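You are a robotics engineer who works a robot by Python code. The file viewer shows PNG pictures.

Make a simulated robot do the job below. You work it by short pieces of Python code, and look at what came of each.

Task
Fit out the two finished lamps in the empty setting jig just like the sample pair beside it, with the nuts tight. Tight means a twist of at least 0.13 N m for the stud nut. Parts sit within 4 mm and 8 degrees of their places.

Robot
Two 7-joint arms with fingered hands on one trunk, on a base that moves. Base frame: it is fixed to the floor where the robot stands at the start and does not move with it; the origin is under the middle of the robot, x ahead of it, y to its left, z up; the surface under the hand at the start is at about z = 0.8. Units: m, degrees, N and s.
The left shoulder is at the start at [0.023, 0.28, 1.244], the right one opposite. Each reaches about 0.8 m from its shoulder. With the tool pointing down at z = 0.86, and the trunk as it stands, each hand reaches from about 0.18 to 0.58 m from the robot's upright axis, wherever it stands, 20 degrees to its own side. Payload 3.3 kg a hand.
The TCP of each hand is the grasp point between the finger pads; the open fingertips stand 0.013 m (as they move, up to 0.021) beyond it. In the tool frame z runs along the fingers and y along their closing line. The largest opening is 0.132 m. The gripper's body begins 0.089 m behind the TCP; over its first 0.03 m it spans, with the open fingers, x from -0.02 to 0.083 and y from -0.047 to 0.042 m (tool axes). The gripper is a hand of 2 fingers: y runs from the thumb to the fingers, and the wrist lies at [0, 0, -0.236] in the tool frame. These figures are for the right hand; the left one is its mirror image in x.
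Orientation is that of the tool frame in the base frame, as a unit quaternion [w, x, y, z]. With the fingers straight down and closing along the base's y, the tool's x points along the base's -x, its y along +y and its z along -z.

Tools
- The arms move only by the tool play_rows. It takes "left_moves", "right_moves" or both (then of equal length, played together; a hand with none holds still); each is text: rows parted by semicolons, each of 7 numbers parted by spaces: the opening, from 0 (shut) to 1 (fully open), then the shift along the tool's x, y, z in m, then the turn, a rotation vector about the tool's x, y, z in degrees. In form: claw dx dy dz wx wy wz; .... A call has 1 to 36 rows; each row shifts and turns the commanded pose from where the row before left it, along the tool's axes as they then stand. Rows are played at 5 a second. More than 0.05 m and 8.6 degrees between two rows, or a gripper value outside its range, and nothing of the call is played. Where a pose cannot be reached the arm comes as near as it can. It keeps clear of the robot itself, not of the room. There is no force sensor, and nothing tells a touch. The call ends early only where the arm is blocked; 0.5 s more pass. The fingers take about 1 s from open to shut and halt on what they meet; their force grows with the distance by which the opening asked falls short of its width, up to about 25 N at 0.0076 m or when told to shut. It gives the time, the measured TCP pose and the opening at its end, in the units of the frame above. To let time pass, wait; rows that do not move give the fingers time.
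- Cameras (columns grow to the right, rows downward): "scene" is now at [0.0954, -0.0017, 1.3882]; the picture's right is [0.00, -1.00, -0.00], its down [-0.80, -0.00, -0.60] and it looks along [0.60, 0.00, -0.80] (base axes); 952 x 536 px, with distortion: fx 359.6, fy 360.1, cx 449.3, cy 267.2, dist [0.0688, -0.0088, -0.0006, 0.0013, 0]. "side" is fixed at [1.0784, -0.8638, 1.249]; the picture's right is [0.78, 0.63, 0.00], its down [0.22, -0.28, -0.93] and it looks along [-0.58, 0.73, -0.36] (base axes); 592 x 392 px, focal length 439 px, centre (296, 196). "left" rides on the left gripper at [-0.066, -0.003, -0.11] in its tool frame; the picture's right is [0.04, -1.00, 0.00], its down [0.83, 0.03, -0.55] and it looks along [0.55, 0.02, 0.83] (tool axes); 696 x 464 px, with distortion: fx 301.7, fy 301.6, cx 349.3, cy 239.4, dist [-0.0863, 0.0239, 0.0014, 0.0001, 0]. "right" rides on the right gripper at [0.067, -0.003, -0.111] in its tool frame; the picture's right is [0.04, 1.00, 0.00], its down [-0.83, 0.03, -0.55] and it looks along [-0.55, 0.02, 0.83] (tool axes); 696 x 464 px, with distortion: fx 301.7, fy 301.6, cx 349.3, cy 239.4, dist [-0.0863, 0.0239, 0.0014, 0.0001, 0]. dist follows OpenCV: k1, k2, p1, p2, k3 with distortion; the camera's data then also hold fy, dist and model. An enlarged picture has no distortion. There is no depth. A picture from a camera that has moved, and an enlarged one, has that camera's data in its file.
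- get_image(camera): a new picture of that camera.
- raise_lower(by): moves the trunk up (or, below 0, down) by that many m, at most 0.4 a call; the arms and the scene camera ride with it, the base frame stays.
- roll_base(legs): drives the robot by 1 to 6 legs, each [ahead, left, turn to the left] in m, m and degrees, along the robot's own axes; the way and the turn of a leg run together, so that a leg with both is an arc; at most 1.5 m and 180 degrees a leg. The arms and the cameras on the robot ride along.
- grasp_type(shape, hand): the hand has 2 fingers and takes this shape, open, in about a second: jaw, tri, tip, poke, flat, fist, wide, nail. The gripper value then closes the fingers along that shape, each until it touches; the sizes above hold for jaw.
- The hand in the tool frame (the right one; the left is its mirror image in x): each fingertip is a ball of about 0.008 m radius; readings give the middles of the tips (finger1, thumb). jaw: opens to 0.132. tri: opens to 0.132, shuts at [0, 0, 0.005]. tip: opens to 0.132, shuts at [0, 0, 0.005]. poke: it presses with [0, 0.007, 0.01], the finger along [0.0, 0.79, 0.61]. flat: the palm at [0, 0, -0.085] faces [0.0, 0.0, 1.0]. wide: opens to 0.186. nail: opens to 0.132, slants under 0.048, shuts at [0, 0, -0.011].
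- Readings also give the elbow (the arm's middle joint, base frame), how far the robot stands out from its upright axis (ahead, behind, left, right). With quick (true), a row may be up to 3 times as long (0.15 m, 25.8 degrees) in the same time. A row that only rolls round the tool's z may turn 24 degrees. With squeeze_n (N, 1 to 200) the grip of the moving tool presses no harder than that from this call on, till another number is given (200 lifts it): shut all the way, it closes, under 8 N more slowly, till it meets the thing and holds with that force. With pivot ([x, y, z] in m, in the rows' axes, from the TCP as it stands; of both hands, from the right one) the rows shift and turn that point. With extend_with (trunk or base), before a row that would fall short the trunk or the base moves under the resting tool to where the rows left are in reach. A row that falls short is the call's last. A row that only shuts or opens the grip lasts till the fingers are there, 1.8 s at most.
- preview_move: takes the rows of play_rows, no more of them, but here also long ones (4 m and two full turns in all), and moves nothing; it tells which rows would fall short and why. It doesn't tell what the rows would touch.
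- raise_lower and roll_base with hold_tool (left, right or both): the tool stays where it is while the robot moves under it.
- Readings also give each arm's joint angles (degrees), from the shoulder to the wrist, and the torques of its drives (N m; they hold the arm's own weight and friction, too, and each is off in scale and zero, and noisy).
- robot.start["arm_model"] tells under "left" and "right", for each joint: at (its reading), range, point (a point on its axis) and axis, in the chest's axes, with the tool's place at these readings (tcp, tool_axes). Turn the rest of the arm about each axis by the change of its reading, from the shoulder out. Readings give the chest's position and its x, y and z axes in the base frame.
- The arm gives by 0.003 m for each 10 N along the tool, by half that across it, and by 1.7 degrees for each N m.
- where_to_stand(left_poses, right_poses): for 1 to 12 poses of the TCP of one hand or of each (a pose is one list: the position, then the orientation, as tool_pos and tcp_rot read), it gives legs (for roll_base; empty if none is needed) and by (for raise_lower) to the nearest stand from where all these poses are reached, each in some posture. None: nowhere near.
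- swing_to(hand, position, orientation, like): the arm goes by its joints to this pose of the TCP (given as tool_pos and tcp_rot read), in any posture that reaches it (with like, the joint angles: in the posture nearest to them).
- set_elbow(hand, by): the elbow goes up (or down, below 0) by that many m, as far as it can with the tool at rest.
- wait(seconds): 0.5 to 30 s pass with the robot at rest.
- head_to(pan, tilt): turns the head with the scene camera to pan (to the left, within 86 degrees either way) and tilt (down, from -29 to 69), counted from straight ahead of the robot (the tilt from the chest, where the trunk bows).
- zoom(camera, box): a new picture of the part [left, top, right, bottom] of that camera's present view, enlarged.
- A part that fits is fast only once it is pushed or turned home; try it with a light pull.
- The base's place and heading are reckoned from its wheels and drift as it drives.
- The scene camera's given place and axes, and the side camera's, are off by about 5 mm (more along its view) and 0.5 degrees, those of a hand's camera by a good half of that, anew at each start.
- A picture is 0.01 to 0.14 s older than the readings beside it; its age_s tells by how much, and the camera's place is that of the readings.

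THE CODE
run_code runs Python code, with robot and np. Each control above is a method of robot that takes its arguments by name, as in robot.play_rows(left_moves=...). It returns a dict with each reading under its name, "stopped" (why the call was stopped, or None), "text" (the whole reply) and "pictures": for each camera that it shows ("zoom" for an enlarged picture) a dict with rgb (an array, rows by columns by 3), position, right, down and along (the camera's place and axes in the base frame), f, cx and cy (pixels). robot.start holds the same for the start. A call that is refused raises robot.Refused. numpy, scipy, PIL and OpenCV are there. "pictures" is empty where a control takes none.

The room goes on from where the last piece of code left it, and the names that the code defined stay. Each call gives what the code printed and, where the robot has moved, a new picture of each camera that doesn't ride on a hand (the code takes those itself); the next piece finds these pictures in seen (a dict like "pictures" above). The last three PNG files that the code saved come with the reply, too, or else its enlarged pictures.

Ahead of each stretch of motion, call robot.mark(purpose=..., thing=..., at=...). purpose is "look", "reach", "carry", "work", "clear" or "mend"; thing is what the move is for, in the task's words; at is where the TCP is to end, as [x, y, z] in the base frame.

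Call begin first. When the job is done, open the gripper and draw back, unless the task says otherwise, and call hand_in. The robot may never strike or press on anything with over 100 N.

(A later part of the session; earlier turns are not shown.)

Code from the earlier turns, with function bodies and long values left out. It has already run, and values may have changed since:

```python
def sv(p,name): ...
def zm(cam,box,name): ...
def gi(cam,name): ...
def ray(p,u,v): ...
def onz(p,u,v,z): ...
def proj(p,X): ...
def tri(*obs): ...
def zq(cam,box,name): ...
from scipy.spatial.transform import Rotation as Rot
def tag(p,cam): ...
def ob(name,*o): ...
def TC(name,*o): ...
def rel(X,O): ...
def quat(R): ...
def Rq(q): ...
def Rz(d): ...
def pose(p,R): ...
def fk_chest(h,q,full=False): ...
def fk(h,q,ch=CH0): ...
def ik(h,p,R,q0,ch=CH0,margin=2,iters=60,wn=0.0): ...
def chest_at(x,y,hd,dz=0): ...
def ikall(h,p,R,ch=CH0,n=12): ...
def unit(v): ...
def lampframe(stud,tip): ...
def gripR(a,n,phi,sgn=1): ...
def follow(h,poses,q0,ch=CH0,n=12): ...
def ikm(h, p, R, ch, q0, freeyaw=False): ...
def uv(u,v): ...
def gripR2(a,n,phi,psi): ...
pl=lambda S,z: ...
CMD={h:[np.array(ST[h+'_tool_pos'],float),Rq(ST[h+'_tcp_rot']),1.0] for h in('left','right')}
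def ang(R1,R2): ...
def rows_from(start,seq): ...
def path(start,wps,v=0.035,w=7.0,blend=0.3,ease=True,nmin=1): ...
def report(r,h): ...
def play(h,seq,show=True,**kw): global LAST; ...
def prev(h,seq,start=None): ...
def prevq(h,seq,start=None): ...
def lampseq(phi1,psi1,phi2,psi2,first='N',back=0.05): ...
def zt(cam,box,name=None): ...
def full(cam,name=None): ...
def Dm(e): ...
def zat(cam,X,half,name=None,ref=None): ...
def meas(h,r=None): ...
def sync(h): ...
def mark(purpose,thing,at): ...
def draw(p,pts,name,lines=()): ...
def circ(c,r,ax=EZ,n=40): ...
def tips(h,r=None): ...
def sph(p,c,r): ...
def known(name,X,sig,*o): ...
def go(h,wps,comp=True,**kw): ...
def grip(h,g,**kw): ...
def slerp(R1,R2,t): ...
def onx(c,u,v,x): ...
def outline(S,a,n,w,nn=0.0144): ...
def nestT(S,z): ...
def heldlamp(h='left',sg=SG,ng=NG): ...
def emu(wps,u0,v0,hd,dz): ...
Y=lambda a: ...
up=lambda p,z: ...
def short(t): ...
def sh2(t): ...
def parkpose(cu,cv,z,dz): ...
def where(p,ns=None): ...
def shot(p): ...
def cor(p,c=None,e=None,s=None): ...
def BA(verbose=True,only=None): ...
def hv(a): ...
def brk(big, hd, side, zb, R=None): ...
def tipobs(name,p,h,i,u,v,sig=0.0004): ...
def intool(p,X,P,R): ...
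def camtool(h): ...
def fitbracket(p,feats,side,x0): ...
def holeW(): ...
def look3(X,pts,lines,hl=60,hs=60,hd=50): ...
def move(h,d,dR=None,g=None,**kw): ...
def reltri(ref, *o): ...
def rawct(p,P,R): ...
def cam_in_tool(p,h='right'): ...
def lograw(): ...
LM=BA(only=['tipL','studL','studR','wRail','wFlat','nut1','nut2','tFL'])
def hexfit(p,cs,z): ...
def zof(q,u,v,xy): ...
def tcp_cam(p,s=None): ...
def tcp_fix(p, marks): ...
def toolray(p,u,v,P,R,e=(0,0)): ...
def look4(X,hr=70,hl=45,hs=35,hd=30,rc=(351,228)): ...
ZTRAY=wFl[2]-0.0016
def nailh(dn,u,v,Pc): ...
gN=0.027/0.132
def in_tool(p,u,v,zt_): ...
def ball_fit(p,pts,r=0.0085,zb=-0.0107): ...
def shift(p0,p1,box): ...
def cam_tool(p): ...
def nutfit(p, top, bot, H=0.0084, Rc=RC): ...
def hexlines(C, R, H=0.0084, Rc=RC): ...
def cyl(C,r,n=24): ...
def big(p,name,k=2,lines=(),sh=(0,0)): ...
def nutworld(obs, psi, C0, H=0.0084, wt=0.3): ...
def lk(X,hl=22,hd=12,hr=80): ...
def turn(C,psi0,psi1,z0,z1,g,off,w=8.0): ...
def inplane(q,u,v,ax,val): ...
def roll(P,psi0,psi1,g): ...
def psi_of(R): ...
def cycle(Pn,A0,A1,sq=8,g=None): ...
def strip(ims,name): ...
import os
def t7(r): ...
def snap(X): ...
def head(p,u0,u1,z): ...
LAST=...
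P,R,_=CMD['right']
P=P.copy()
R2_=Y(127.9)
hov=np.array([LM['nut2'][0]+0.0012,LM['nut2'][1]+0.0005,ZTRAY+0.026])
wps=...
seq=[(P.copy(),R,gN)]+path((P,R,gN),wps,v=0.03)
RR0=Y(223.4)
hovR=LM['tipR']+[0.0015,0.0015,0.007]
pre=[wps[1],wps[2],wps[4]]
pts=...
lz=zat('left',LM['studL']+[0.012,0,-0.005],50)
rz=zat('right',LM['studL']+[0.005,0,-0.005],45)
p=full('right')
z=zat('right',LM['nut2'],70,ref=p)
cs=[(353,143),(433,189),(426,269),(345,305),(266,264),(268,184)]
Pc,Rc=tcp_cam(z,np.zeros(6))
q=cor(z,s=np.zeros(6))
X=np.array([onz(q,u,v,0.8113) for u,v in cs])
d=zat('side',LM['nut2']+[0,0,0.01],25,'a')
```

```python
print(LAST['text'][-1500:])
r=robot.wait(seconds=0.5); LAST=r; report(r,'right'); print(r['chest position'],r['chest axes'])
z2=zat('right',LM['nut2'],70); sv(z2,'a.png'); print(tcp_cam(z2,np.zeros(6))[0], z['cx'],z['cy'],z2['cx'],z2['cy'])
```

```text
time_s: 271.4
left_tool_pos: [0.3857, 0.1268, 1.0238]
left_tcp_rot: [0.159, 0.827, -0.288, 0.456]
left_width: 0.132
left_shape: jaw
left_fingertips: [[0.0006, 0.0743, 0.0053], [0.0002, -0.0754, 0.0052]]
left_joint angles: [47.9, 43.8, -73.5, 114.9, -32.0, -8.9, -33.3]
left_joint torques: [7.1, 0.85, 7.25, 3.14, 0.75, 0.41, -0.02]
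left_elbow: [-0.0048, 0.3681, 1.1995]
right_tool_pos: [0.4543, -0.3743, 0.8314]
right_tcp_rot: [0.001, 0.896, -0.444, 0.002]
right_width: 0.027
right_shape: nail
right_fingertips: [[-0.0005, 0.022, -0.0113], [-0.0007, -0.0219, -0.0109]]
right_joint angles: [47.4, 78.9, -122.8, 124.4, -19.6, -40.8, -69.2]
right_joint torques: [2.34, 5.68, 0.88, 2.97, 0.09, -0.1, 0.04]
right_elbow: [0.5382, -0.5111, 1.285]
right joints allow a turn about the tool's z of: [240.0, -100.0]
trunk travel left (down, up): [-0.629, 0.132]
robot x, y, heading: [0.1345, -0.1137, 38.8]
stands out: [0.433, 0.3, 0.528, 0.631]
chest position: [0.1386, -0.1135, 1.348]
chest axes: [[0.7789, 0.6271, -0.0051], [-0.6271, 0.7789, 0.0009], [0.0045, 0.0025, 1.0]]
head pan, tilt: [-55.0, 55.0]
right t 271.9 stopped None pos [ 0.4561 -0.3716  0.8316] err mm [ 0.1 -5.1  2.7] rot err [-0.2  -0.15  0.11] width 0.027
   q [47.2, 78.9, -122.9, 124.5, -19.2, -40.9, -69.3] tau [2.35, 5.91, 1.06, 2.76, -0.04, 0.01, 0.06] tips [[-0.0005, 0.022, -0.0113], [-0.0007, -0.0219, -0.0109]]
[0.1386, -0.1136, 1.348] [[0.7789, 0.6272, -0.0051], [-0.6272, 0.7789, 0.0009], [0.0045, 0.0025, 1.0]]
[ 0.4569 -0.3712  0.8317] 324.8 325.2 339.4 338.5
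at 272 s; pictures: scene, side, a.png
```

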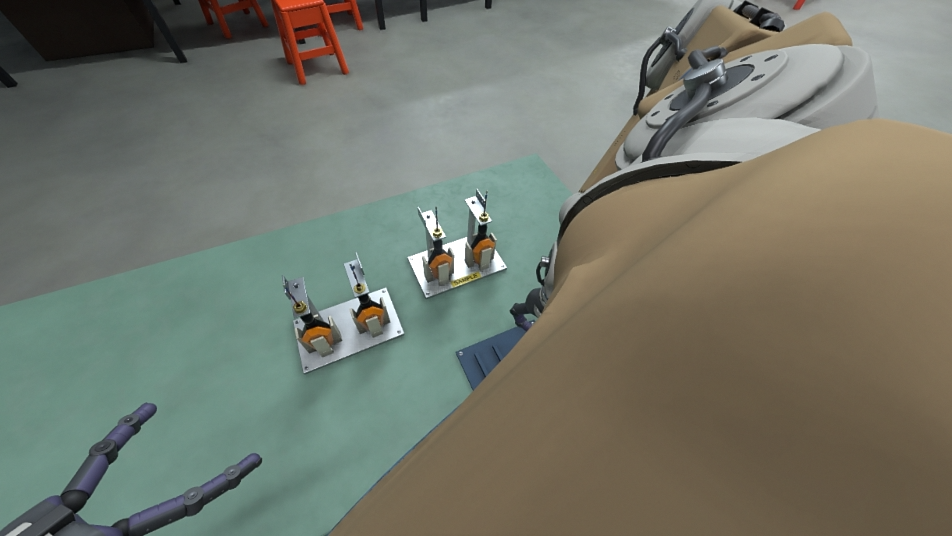

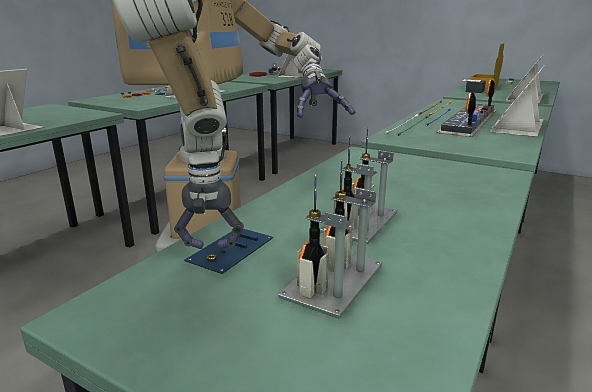

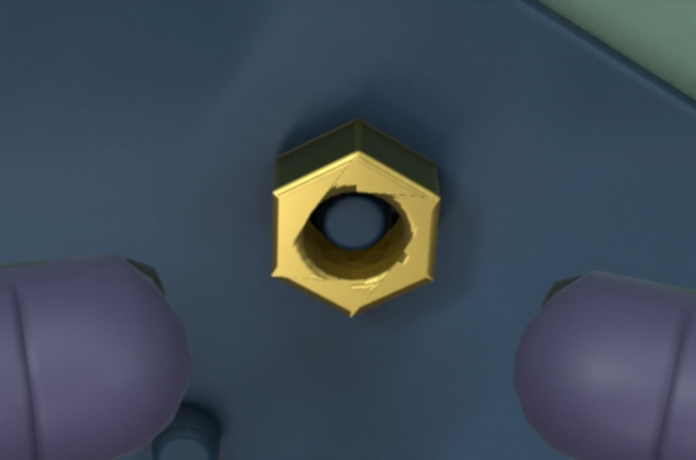

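```python
cs=[(359,153),(440,199),(433,279),(352,316),(272,275),(274,194)]
x=nutfit(z2,dict(enumerate(cs)),{0:(359,120),1:(437,165),5:(278,158)},H=0.0084,Rc=0.0097)
Pc,Rc=tcp_cam(z2,np.zeros(6)); q=cor(z2,s=np.zeros(6)); X=np.array([onz(q,u,v,0.8113) for u,v in cs]); nt=Rc.T@(X.mean(0)-Pc); print(nt*1000)
R=CMD['right'][1]
dx,dy=nt[0]-0.0006,nt[1]+0.0009
r=move('right',[R@np.array([dx,dy,0.012]),R@np.array([dx,dy,nt[2]+0.0084-0.0015])],v=0.009)
a,b,c,d=look4(LM['nut2']+[0,0,-0.003],80,rc=(351,228)); os.remove('c.png')
```

```text
nut bottom centre mm [-6.4141  0.2581 30.1472] rot [-0.7671 -1.3072 -0.2575] res [-0.2  0.  -1.1  0.1 -0.4  2.1 -0.4  1.3  1.9  0.4  0.8 -0.8  0.  -1.3 -1.5 -1.6  0.8 -0.3]
[-5.3563  0.0881 20.3406]
right t 274.1 stopped None pos [ 0.4514 -0.3656  0.8033] err mm [-0.1 -3.2  1.7] rot err [-0.2  -0.15  0.11] width 0.027
   q [43.3, 72.9, -123.2, 118.9, -14.4, -40.8, -69.4] tau [3.21, 6.5, 1.0, 3.04, -0.04, -0.07, 0.09] tips [[-0.0005, 0.022, -0.0113], [-0.0007, -0.0219, -0.0109]]
at 274 s; pictures: scene, side, a.png, b.png
```

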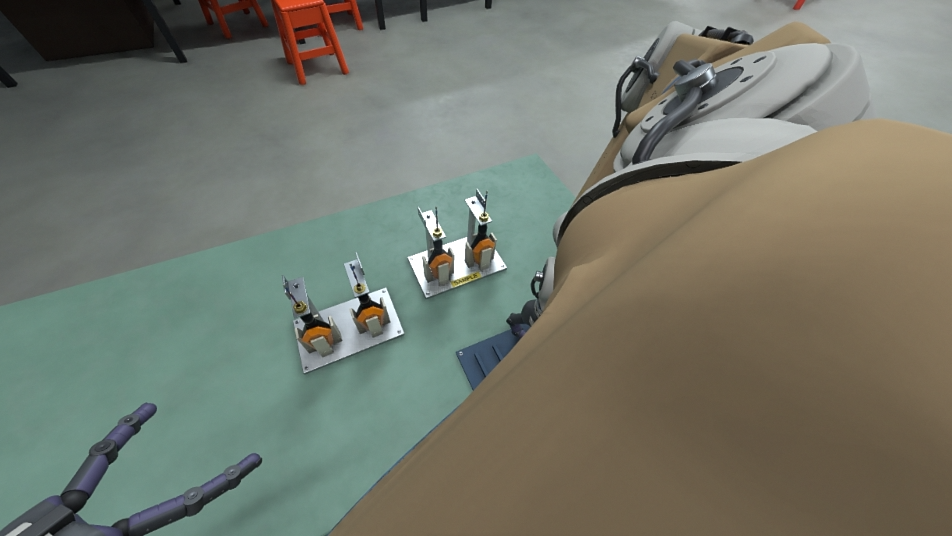

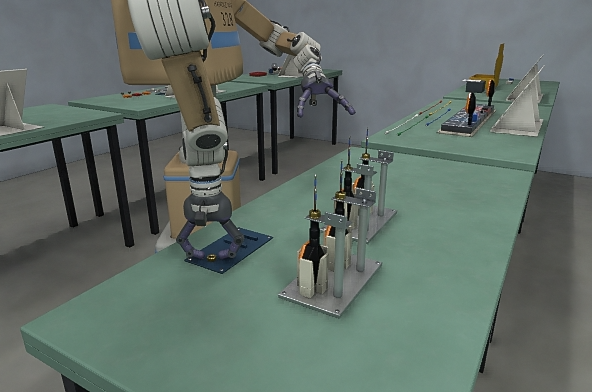

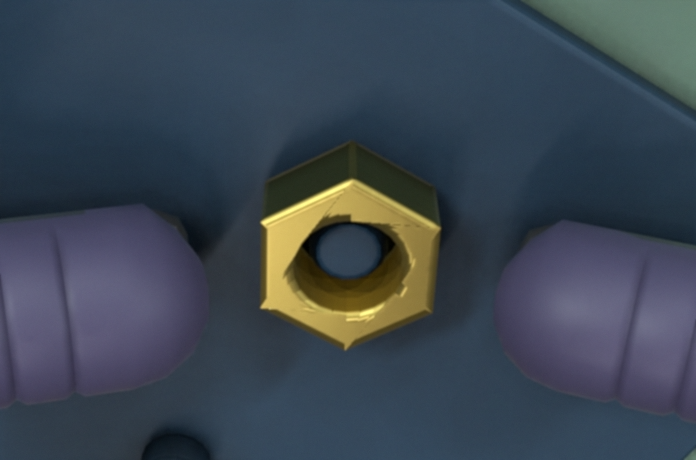

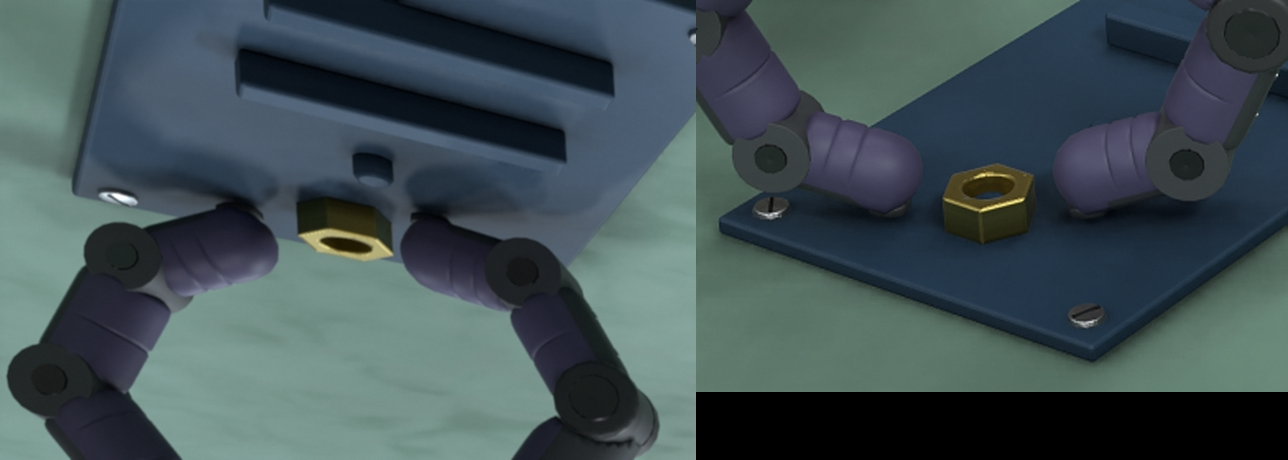

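```python
cs=[(353,180),(440,229),(433,312),(346,350),(261,307),(262,223)]
x=nutfit(a,dict(enumerate(cs)),{0:(352,143),1:(437,189),5:(267,182)},H=0.0084,Rc=0.0097)
print(in_tool(a,*np.mean(cs,0),-0.0078))
R=CMD['right'][1]
r=move('right',[R@np.array([0.0016,0,0.0004]),R@np.array([0.0016,0,0.0019])],v=0.002,ease=False)
a=zt('right',[351-80,228-80*2/3,351+80,228+80*2/3]); sv(a,'c.png')
r=grip('right',0.0,squeeze_n=5)
a,b,c,d=look4(LM['nut2']+[0,0,-0.003],80,rc=(351,228)); os.remove('c.png')
```

```text
nut bottom centre mm [ 1.0798 -0.784   1.7415] rot [-0.8041 -1.8955 -0.351 ] res [-0.3  0.3 -0.9 -0.3 -0.9  1.9 -0.3  1.1  1.6  1.1  0.6 -0.4  1.3 -2.  -2.1 -1.5  1.  -0.2]
[ 2.3785 -0.942  -7.8   ]
right t 274.9 stopped None pos [ 0.4511 -0.3662  0.8017] err mm [-1.4 -2.5  1.9] rot err [-0.2  -0.15  0.11] width 0.027
   q [43.1, 72.8, -123.2, 118.3, -14.1, -40.4, -69.7] tau [2.35, 5.86, 0.67, 2.5, 0.06, 0.04, 0.0] tips [[-0.0005, 0.022, -0.0113], [-0.0007, -0.0219, -0.0109]]
right t 276.4 stopped None pos [ 0.4512 -0.3658  0.8018] err mm [-1.3 -2.1  2. ] rot err [-0.2  -0.15  0.11] width 0.0137
   q [43.1, 72.8, -123.2, 118.3, -14.2, -40.4, -69.6] tau [2.68, 6.39, 0.67, 2.78, 0.02, 0.01, 0.02] tips [[0.0007, 0.0127, -0.0111], [0.0, -0.0151, -0.0121]]
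at 276 s; pictures: scene, side, a.png, b.png
```

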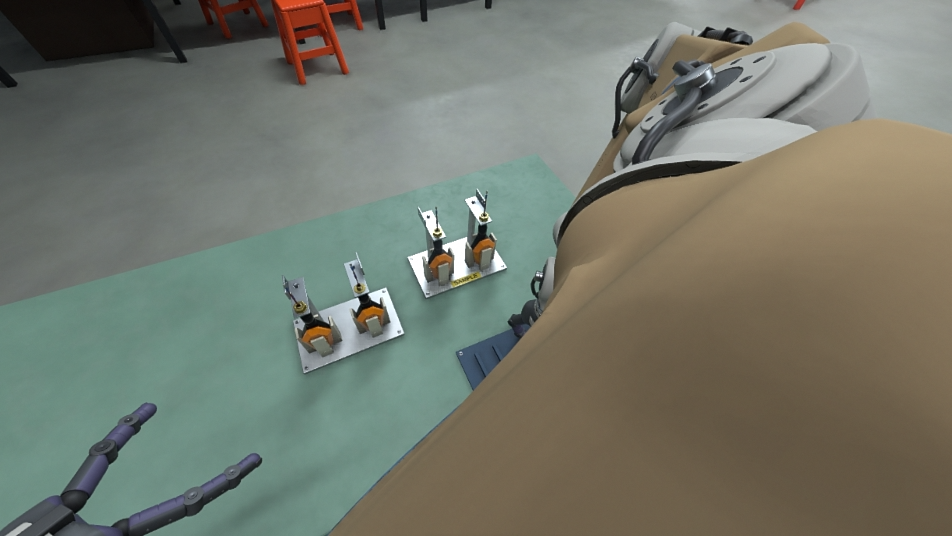

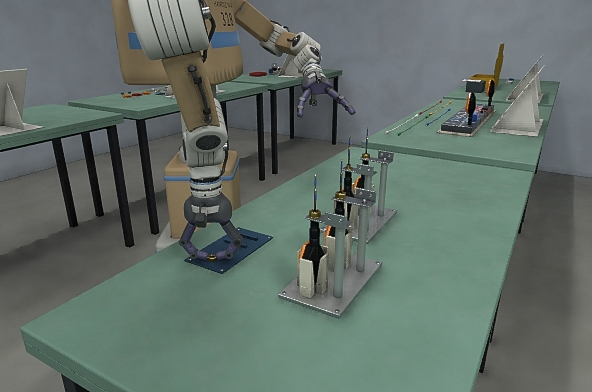

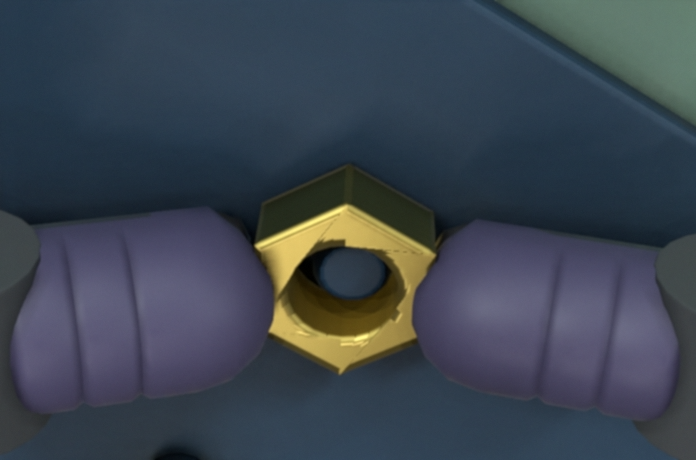

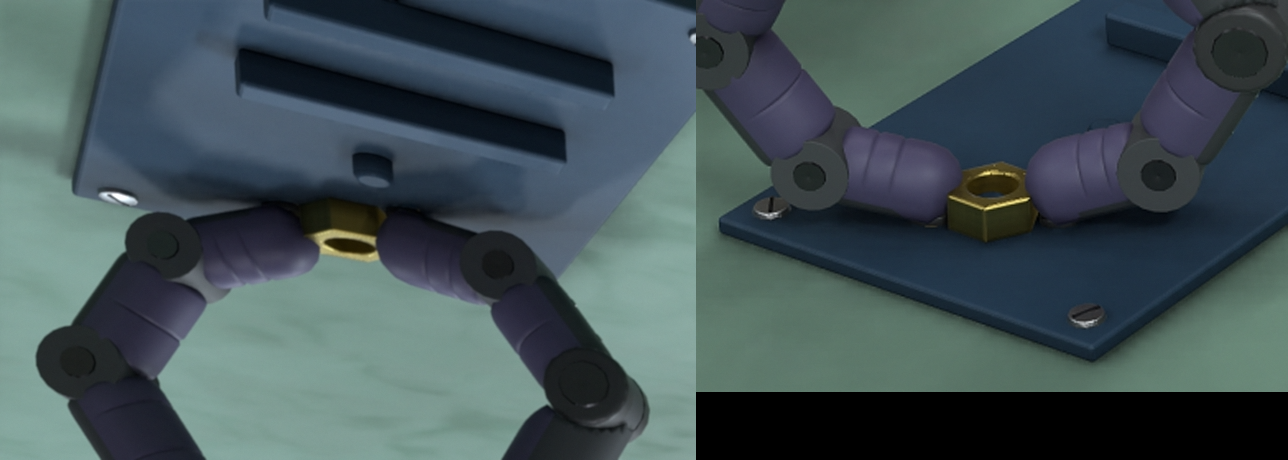

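```python
mark('carry','nut',LM['studR'])
P=CMD['right'][0].copy(); R=CMD['right'][1]
r=play('right',[(P+[0,0,0.005],R,0),(P+[0,0,0.011],R,0),(P+[0,0,0.018],R,0)])
a,b,c,d=look4(LM['nut2']+[0,0,0.005],80,rc=(351,228)); os.remove('c.png')
```

```text
right t 277.4 stopped None pos [ 0.4528 -0.3644  0.8191] err mm [ 0.3 -0.8  1.4] rot err [-0.1  -0.2   0.11] width 0.0132
   q [45.0, 75.7, -122.4, 122.3, -17.6, -41.6, -68.7] tau [3.04, 6.29, 1.12, 2.69, -0.08, 0.07, 0.08] tips [[0.0007, 0.0127, -0.0111], [-0.0001, -0.0169, -0.0116]]
at 277 s; pictures: scene, side, a.png, b.png
```

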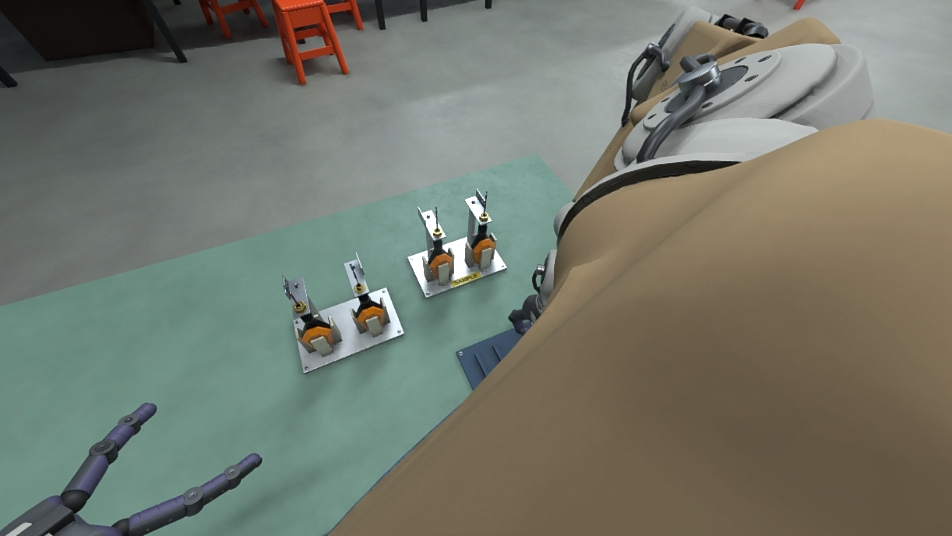

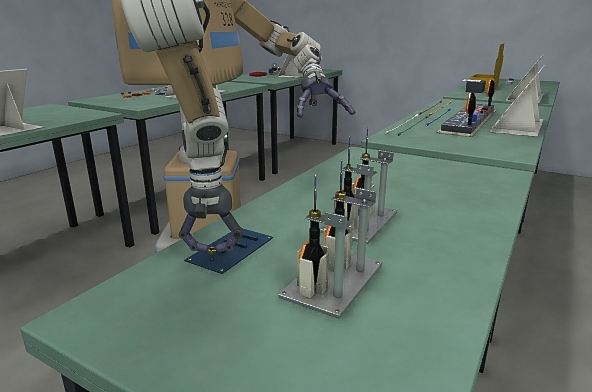

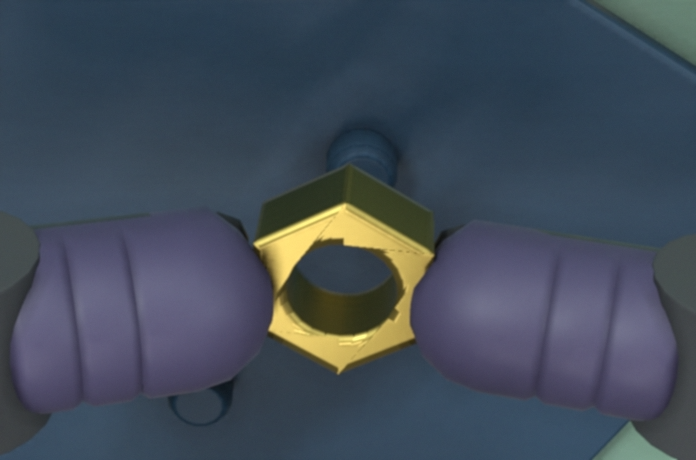

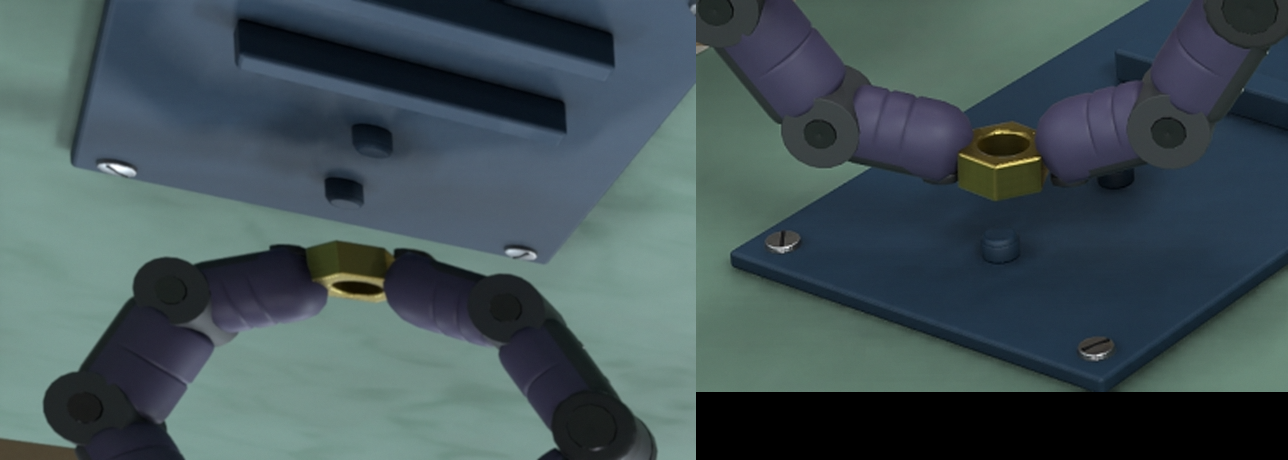

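```python
NX=nutfit(a,{0:(346,205),1:(436,256),3:(339,373),5:(253,246)},{0:(349,165),1:(433,212),5:(261,205)})
off=np.array([-0.0006,-0.0013,0])
B0,B1=223.4,99.4
RR0=Y(B0); hovR=LM['tipR']+[0.001,0.0015,0.007]-RR0@off
wps=[(np.array([0.456,-0.35,0.85]),Y(133),0),(np.array([0.47,-0.26,0.91]),Y(160),0),(np.array([0.525,-0.14,1.022]),Y(205),0),(hovR+[-0.015,-0.02,0.008],RR0,0),(hovR,RR0,0)]
seq=path(CMD['right'],wps,v=0.025,w=6.5); t_=prevq('right',seq); print(len(seq),t_)
if t_.startswith('every row'):
    r=play('right',seq)
    a,b,c,d=look4(LM['tipR']+[0,0,0.003],80,rc=(351,228))
```

```text
nut bottom centre mm [-0.4969 -1.1914 -0.1404] rot [-2.0034 -1.0755 -0.1631] res [ 0.2  0.7 -1.9 -0.7 -0.1  2.8  1.6  0.7 -0.1 -1.3 -1.  -0.5  1.2 -1.7]
19 every row is in reach
right t 281.7 stopped None pos [ 0.5869 -0.066   1.0294] err mm [ 0.8 -1.8  0.8] rot err [0.06 0.16 0.04] width 0.0109
   q [102.1, 32.7, -113.7, 105.0, -70.8, 5.4, -112.7] tau [13.49, -0.21, 5.07, -0.55, 0.07, -0.07, 0.08] tips [[0.0009, 0.0118, -0.0108], [-0.0001, -0.0169, -0.0116]]
at 282 s; pictures: scene, side, a.png, b.png, c.png
```

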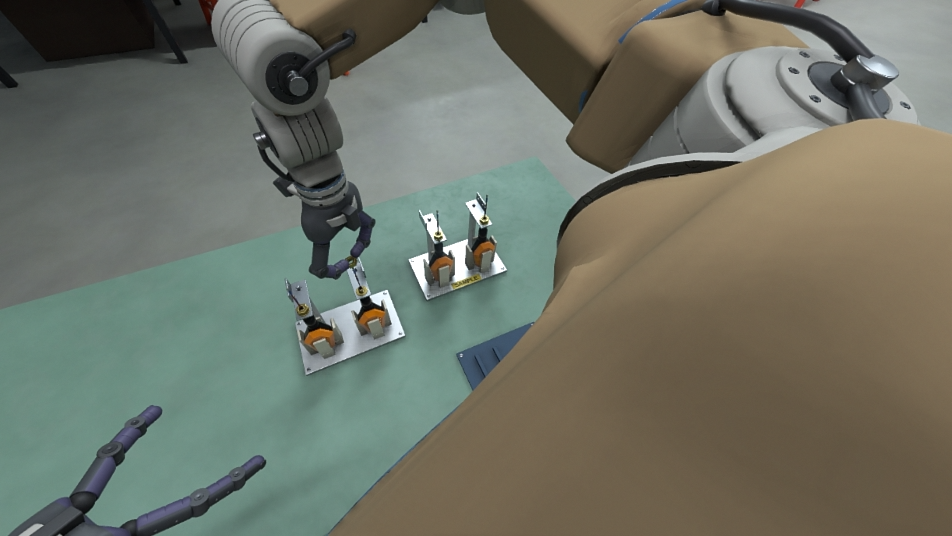

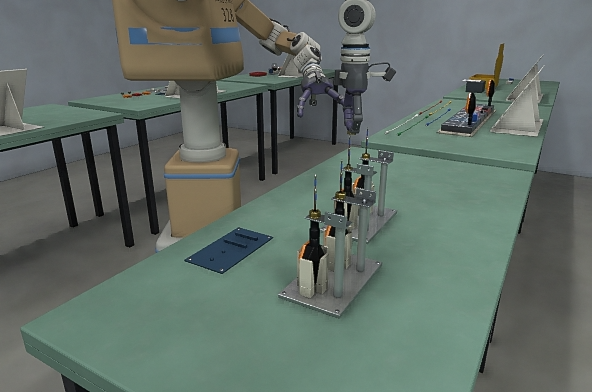

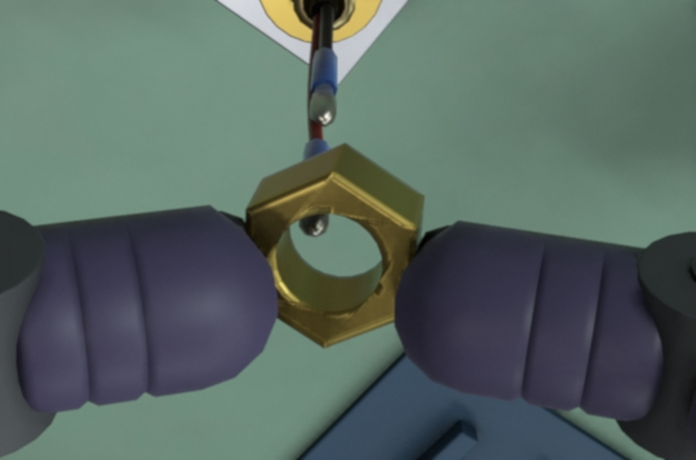

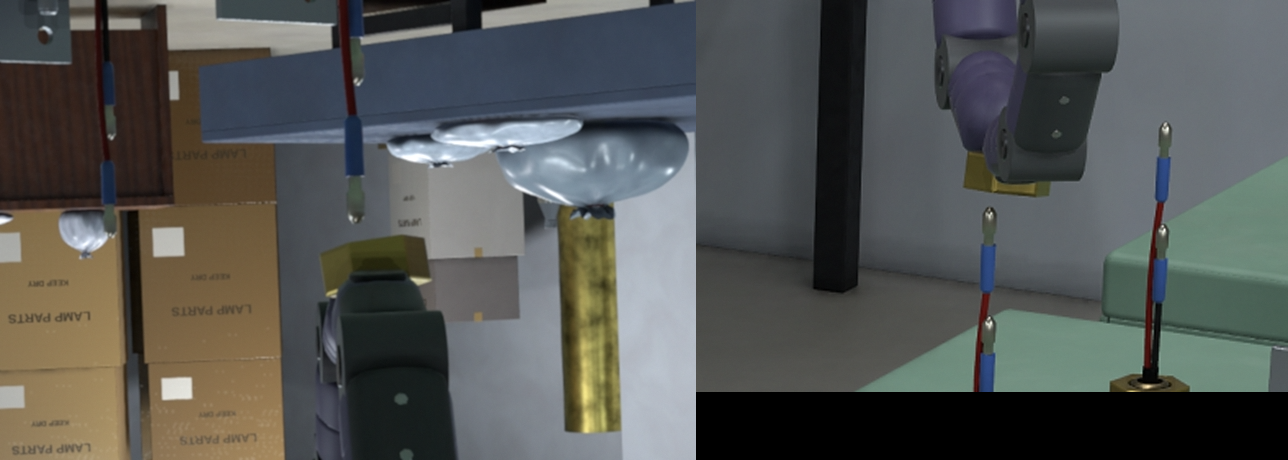

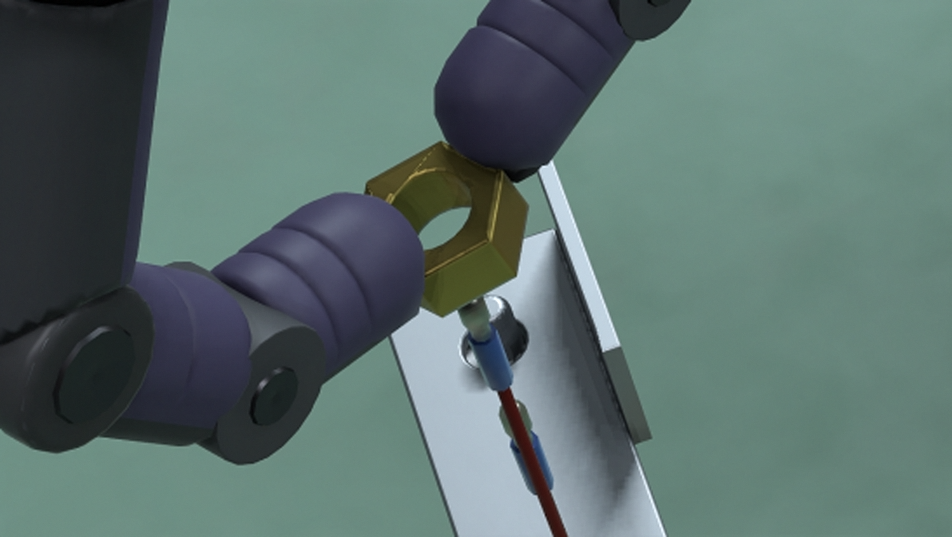

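```python
NX=nutfit(a,{0:(333,173),1:(418,228),3:(326,347),5:(246,213)},{0:(345,144),1:(425,197),5:(261,181)},H=0.008,Rc=0.0097)
X=reltri(LM['tipR'],(b,(373,246),(357,222)),(d,(310,190),(294,207)))
Pc,Rc_=tcp_cam(a,np.zeros(6)); print('by cam',(Pc+Rc_@NX[:3]-LM['tipR'])*1000)
print('tip in tool',in_tool(a,317,226,Pc[2]-LM['tipR'][2]), 'nut up-axis world',Rc_@Rot.from_rotvec(NX[3:]).apply([0,0,-1]))
a2=zt('right',[351-80,228-80*2/3,351+80,228+80*2/3]); print(shift(a,a2,(270,150,410,330)))
bz=zat('left',LM['tipR']+[0,0,0.006],20,'a'); dz=zat('side',LM['tipR']+[0,0,0.006],12,'b'); sz=zat('scene',LM['tipR']+[0,0,0.006],16,'c')
```

```text
nut bottom centre mm [-0.5692 -1.6713  3.5514] rot [-7.9985 -6.3872 -0.2189] res [ 0.4  0.8 -0.6  0.1  0.   2.   0.6 -1.1 -0.5 -0.1 -1.  -1.4  1.1 -0.4]
rel mm [3.8661 0.1738 4.4127] [0.02 0.02]
by cam [ 2.2926 -0.3569  5.1605]
tip in tool [-3.2212 -4.1435  8.7079] nut up-axis world [-0.0127  0.1766  0.9842]
(np.float64(0.005397609900683165), np.float64(-0.0030230230186134577), np.float32(0.99939895))
at 282 s; pictures: a.png, b.png, c.png
```

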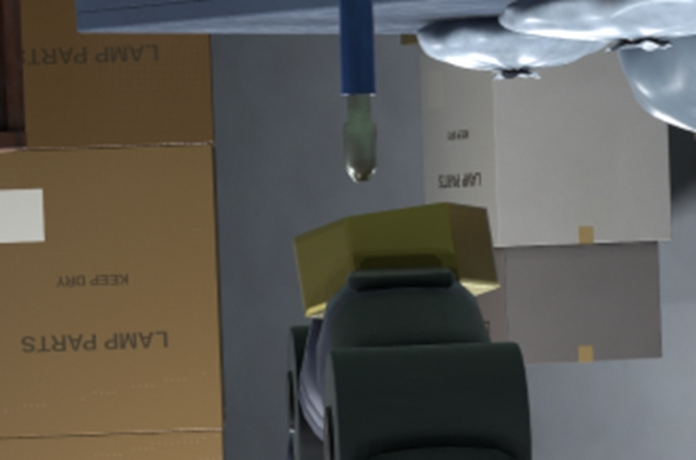

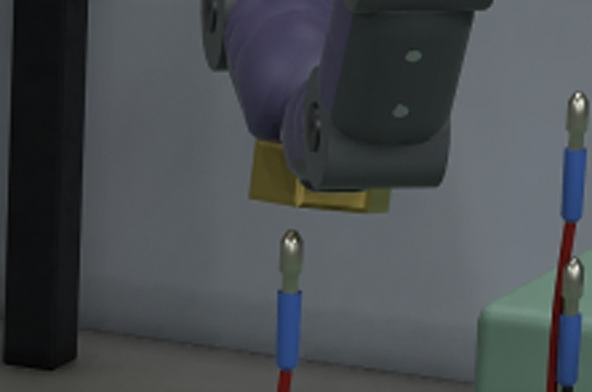

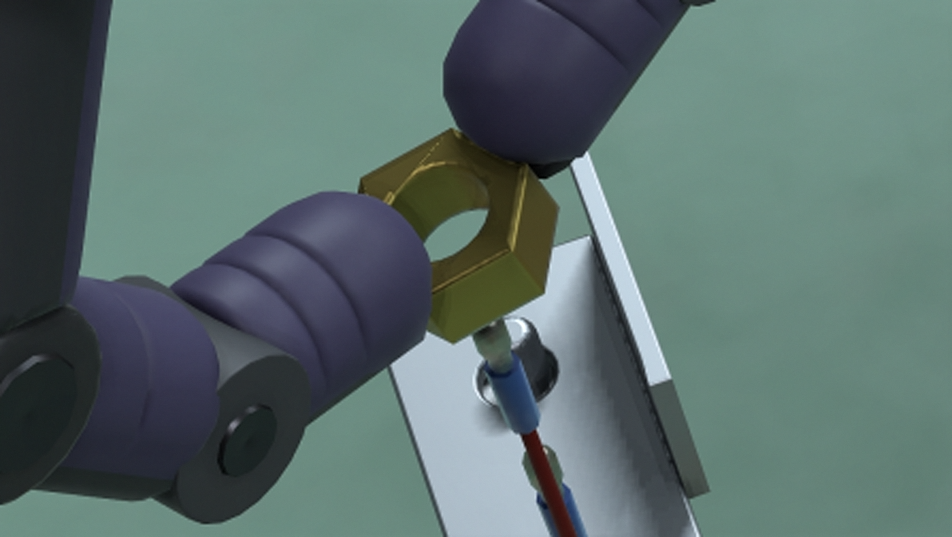

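```python
r=move('right',[[-0.0037,-0.0007,-0.0005],[-0.0037,-0.0007,-0.014]],v=0.003,blend=0.15)
a,b,c,d=look4(LM['tipR']+[0,0,-0.006],80,rc=(351,228))
```

```text
right t 283.4 stopped None pos [ 0.582  -0.0656  1.0153] err mm [-0.4 -0.7  0.7] rot err [ 0.06  0.16 -0.11] width 0.0107
   q [100.1, 32.2, -114.1, 105.1, -69.7, 3.3, -112.1] tau [12.94, -0.96, 5.0, -0.74, 0.07, -0.06, 0.06] tips [[0.0009, 0.0118, -0.0108], [-0.0001, -0.0169, -0.0116]]
at 283 s; pictures: scene, side, a.png, b.png, c.png
```

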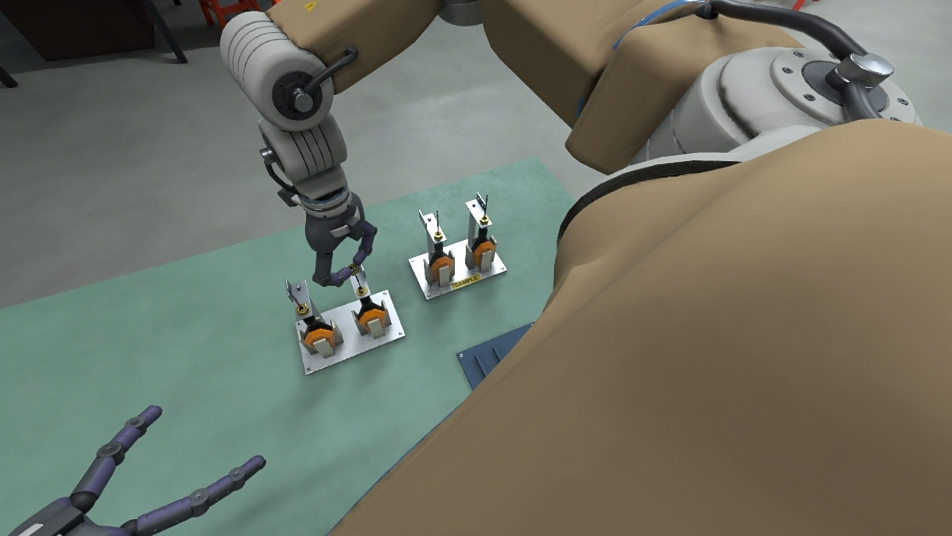

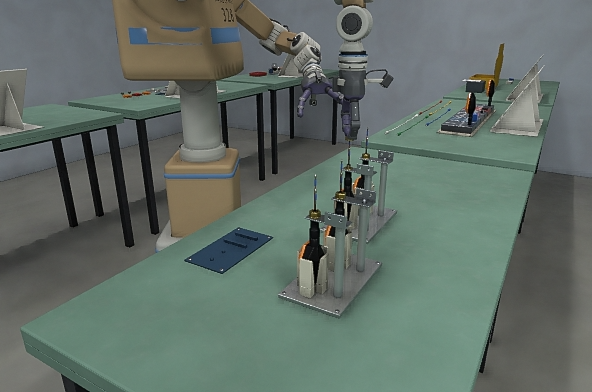

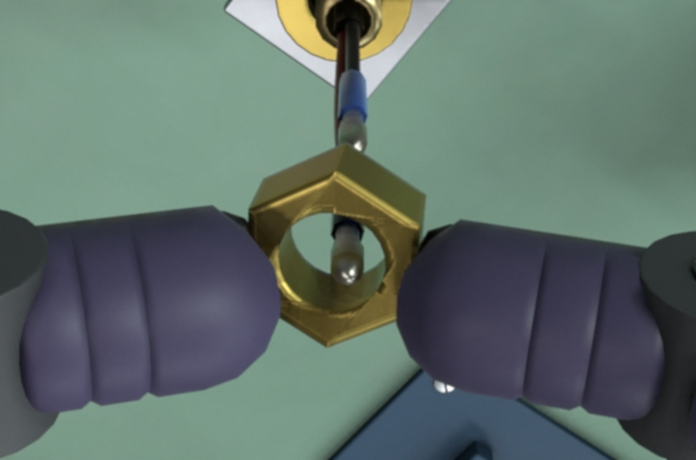

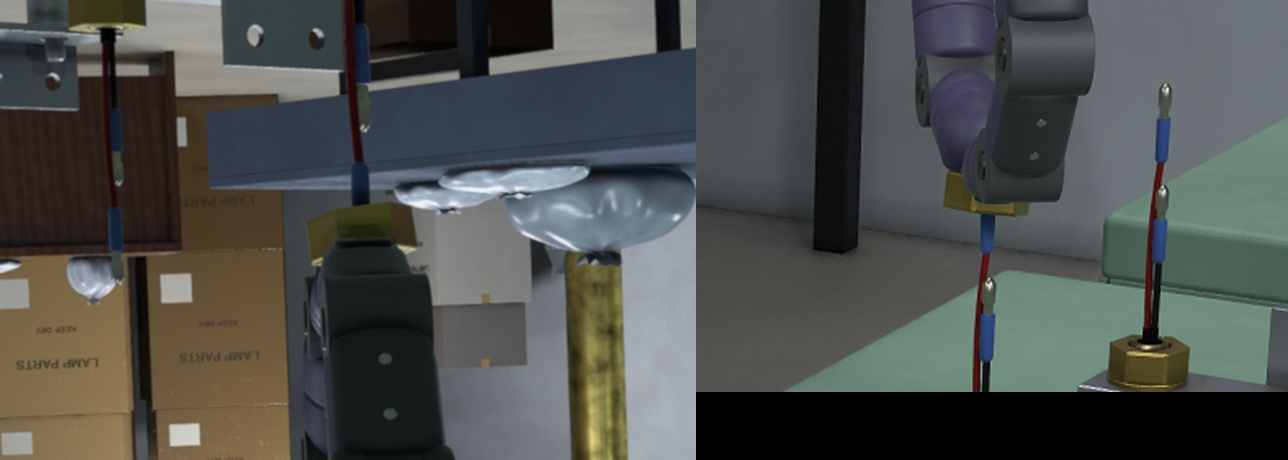

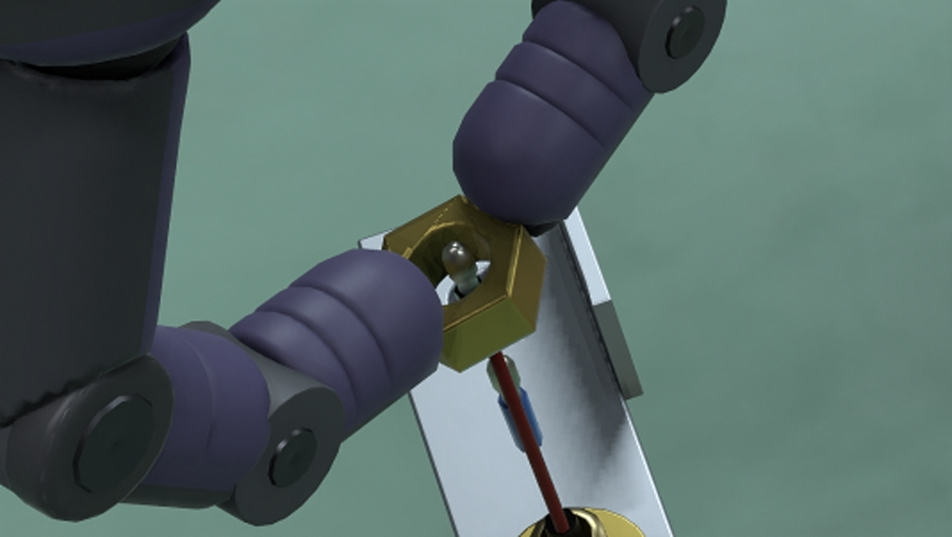

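```python
P,R,_=CMD['right']
upn=R@Rot.from_rotvec(NX[3:]).apply([0,0,-1]); ax=np.cross(upn,[0,0,1]); dR=Rot.from_rotvec(ax/np.linalg.norm(ax)*np.arcsin(np.linalg.norm(ax))).as_matrix()
RT=dR@R; N0=P+R@NX[:3]; N1=N0+[0,0.0006,-0.052]
seq=path(CMD['right'],[(N1-RT@NX[:3],RT,0)],v=0.006); t_=prevq('right',seq); print(len(seq),t_)
if t_.startswith('every row'):
    r=play('right',seq)
    a,b,c,d=look4(LM['studR']+[0,0,0.003],80,hl=22,hs=18,hd=12,rc=(351,228))
```

```text
11 every row is in reach
right t 285.9 stopped None pos [ 0.5807 -0.0658  0.9624] err mm [-1.7 -0.9  0. ] rot err [ 0.02  0.19 -0.03] width 0.0107
   q [92.8, 41.3, -117.4, 108.5, -54.6, -7.7, -119.6] tau [12.35, 0.01, 5.23, 0.39, 0.38, -0.1, 0.02] tips [[0.0009, 0.0118, -0.0108], [0.0, -0.0149, -0.0116]]
at 286 s; pictures: scene, side, a.png, b.png, c.png
```

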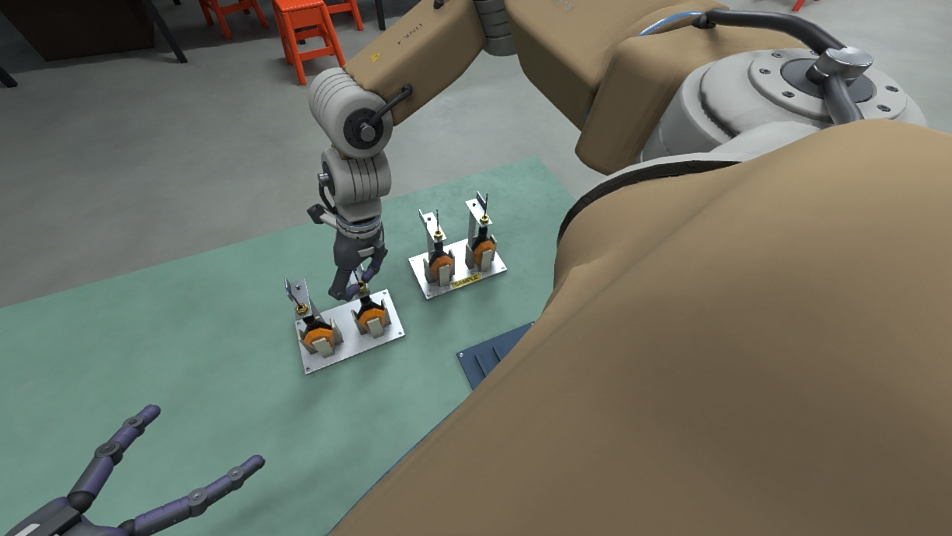

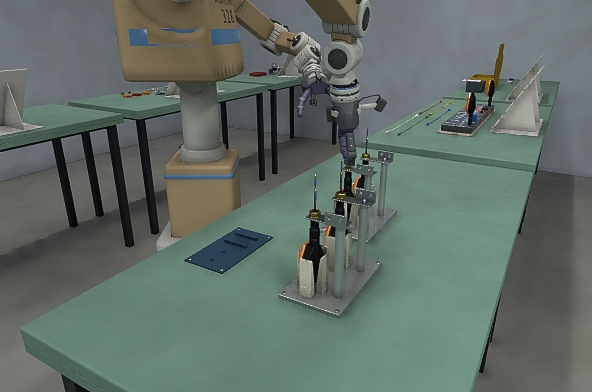

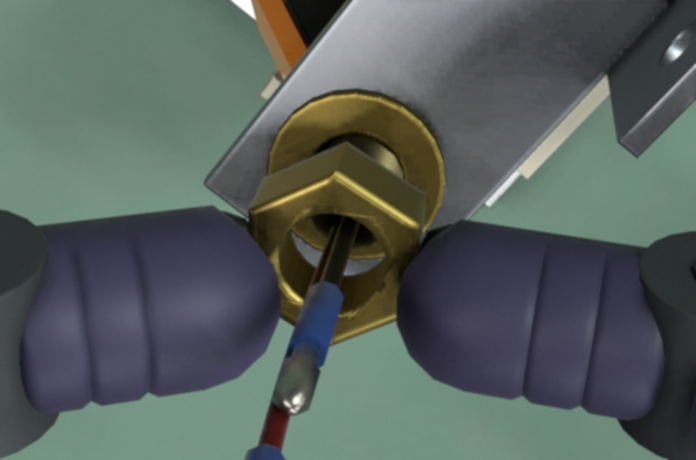

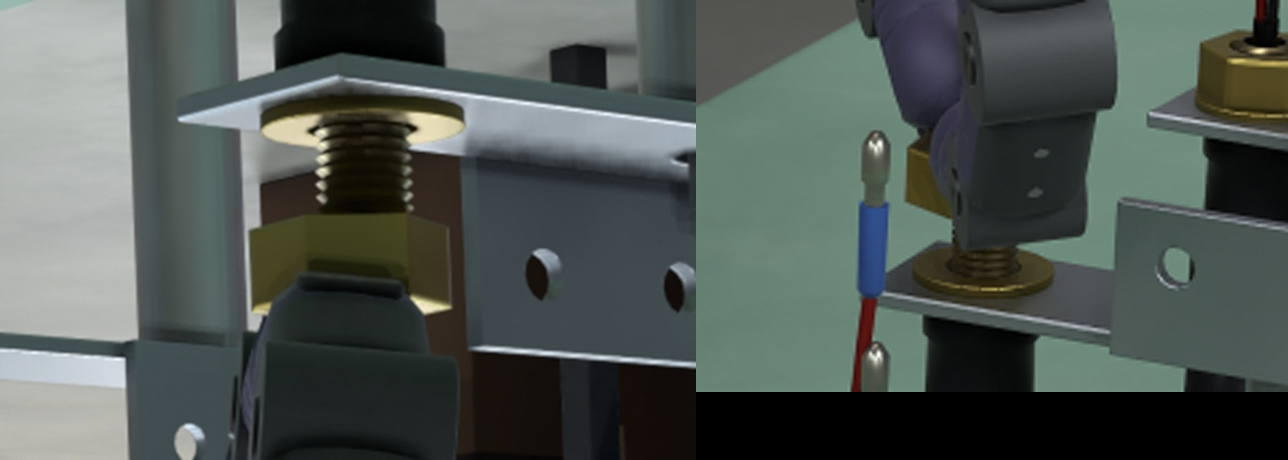

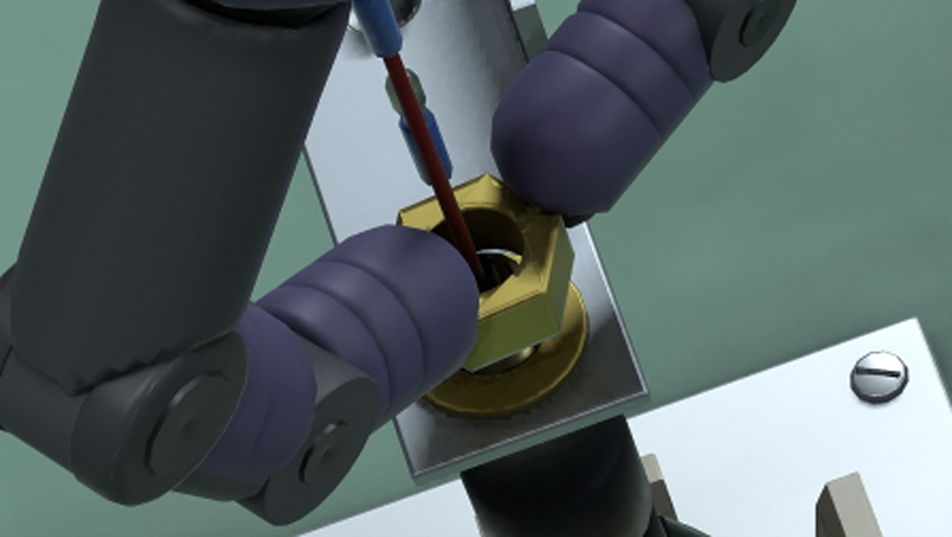

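```python
NX=nutfit(a,{0:(336,172),1:(421,225),5:(249,212)},{0:(347,142),1:(427,194),5:(263,180)},H=0.008,Rc=0.0097)
NXr=np.array([-0.0004,-0.0014,0.0036])
uvn=proj(cam_tool(a),NXr); print(uvn)
X=reltri(LM['studR'],(b,(350,228),(364,214)),(a,tuple(uvn),(340,222)))
hz=zt('right',[325,200,375,250],'a')
```

```text
nut bottom centre mm [ 0.0416 -1.4296  2.7135] rot [-7.4132 -6.7797 -0.6886] res [ 0.1 -0.2  0.3  0.7 -0.2 -0.5 -0.6  0.2 -0.1 -0.6  0.5  0.4]
[343.2093 229.2512]
rel mm [-0.2833 -1.0078  1.0427] [0.52 0.52]
at 286 s; pictures: a.png
```

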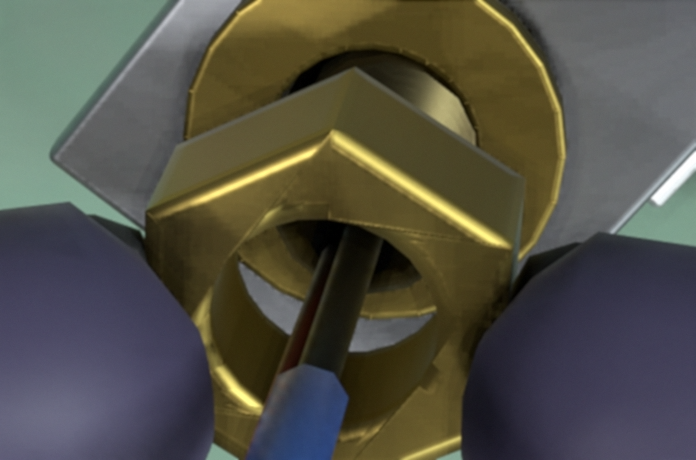

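```python
a0=a
r=move('right',[[0.0011,0.001,0],[0.0011,0.001,-0.0022]],v=0.0012,ease=False,blend=0.1)
a,b,c,d=look4(LM['studR']+[0,0,0.003],80,hl=22,hs=18,hd=12,rc=(351,228))
print('nut in hand',shift(a0,a,(270,150,410,205)))
```

```text
right t 286.9 stopped None pos [ 0.5826 -0.0653  0.9612] err mm [-0.9 -1.4  1. ] rot err [ 0.02  0.19 -0.03] width 0.0107
   q [92.6, 41.1, -117.5, 107.8, -54.4, -7.4, -120.1] tau [12.17, -0.73, 5.04, -0.04, 0.38, -0.08, 0.02] tips [[0.0009, 0.0118, -0.0108], [0.0, -0.0149, -0.0116]]
nut in hand (np.float64(-0.012386074289679527), np.float64(0.026957230642437935), np.float32(0.86135834))
at 287 s; pictures: scene, side, a.png, b.png, c.png
```

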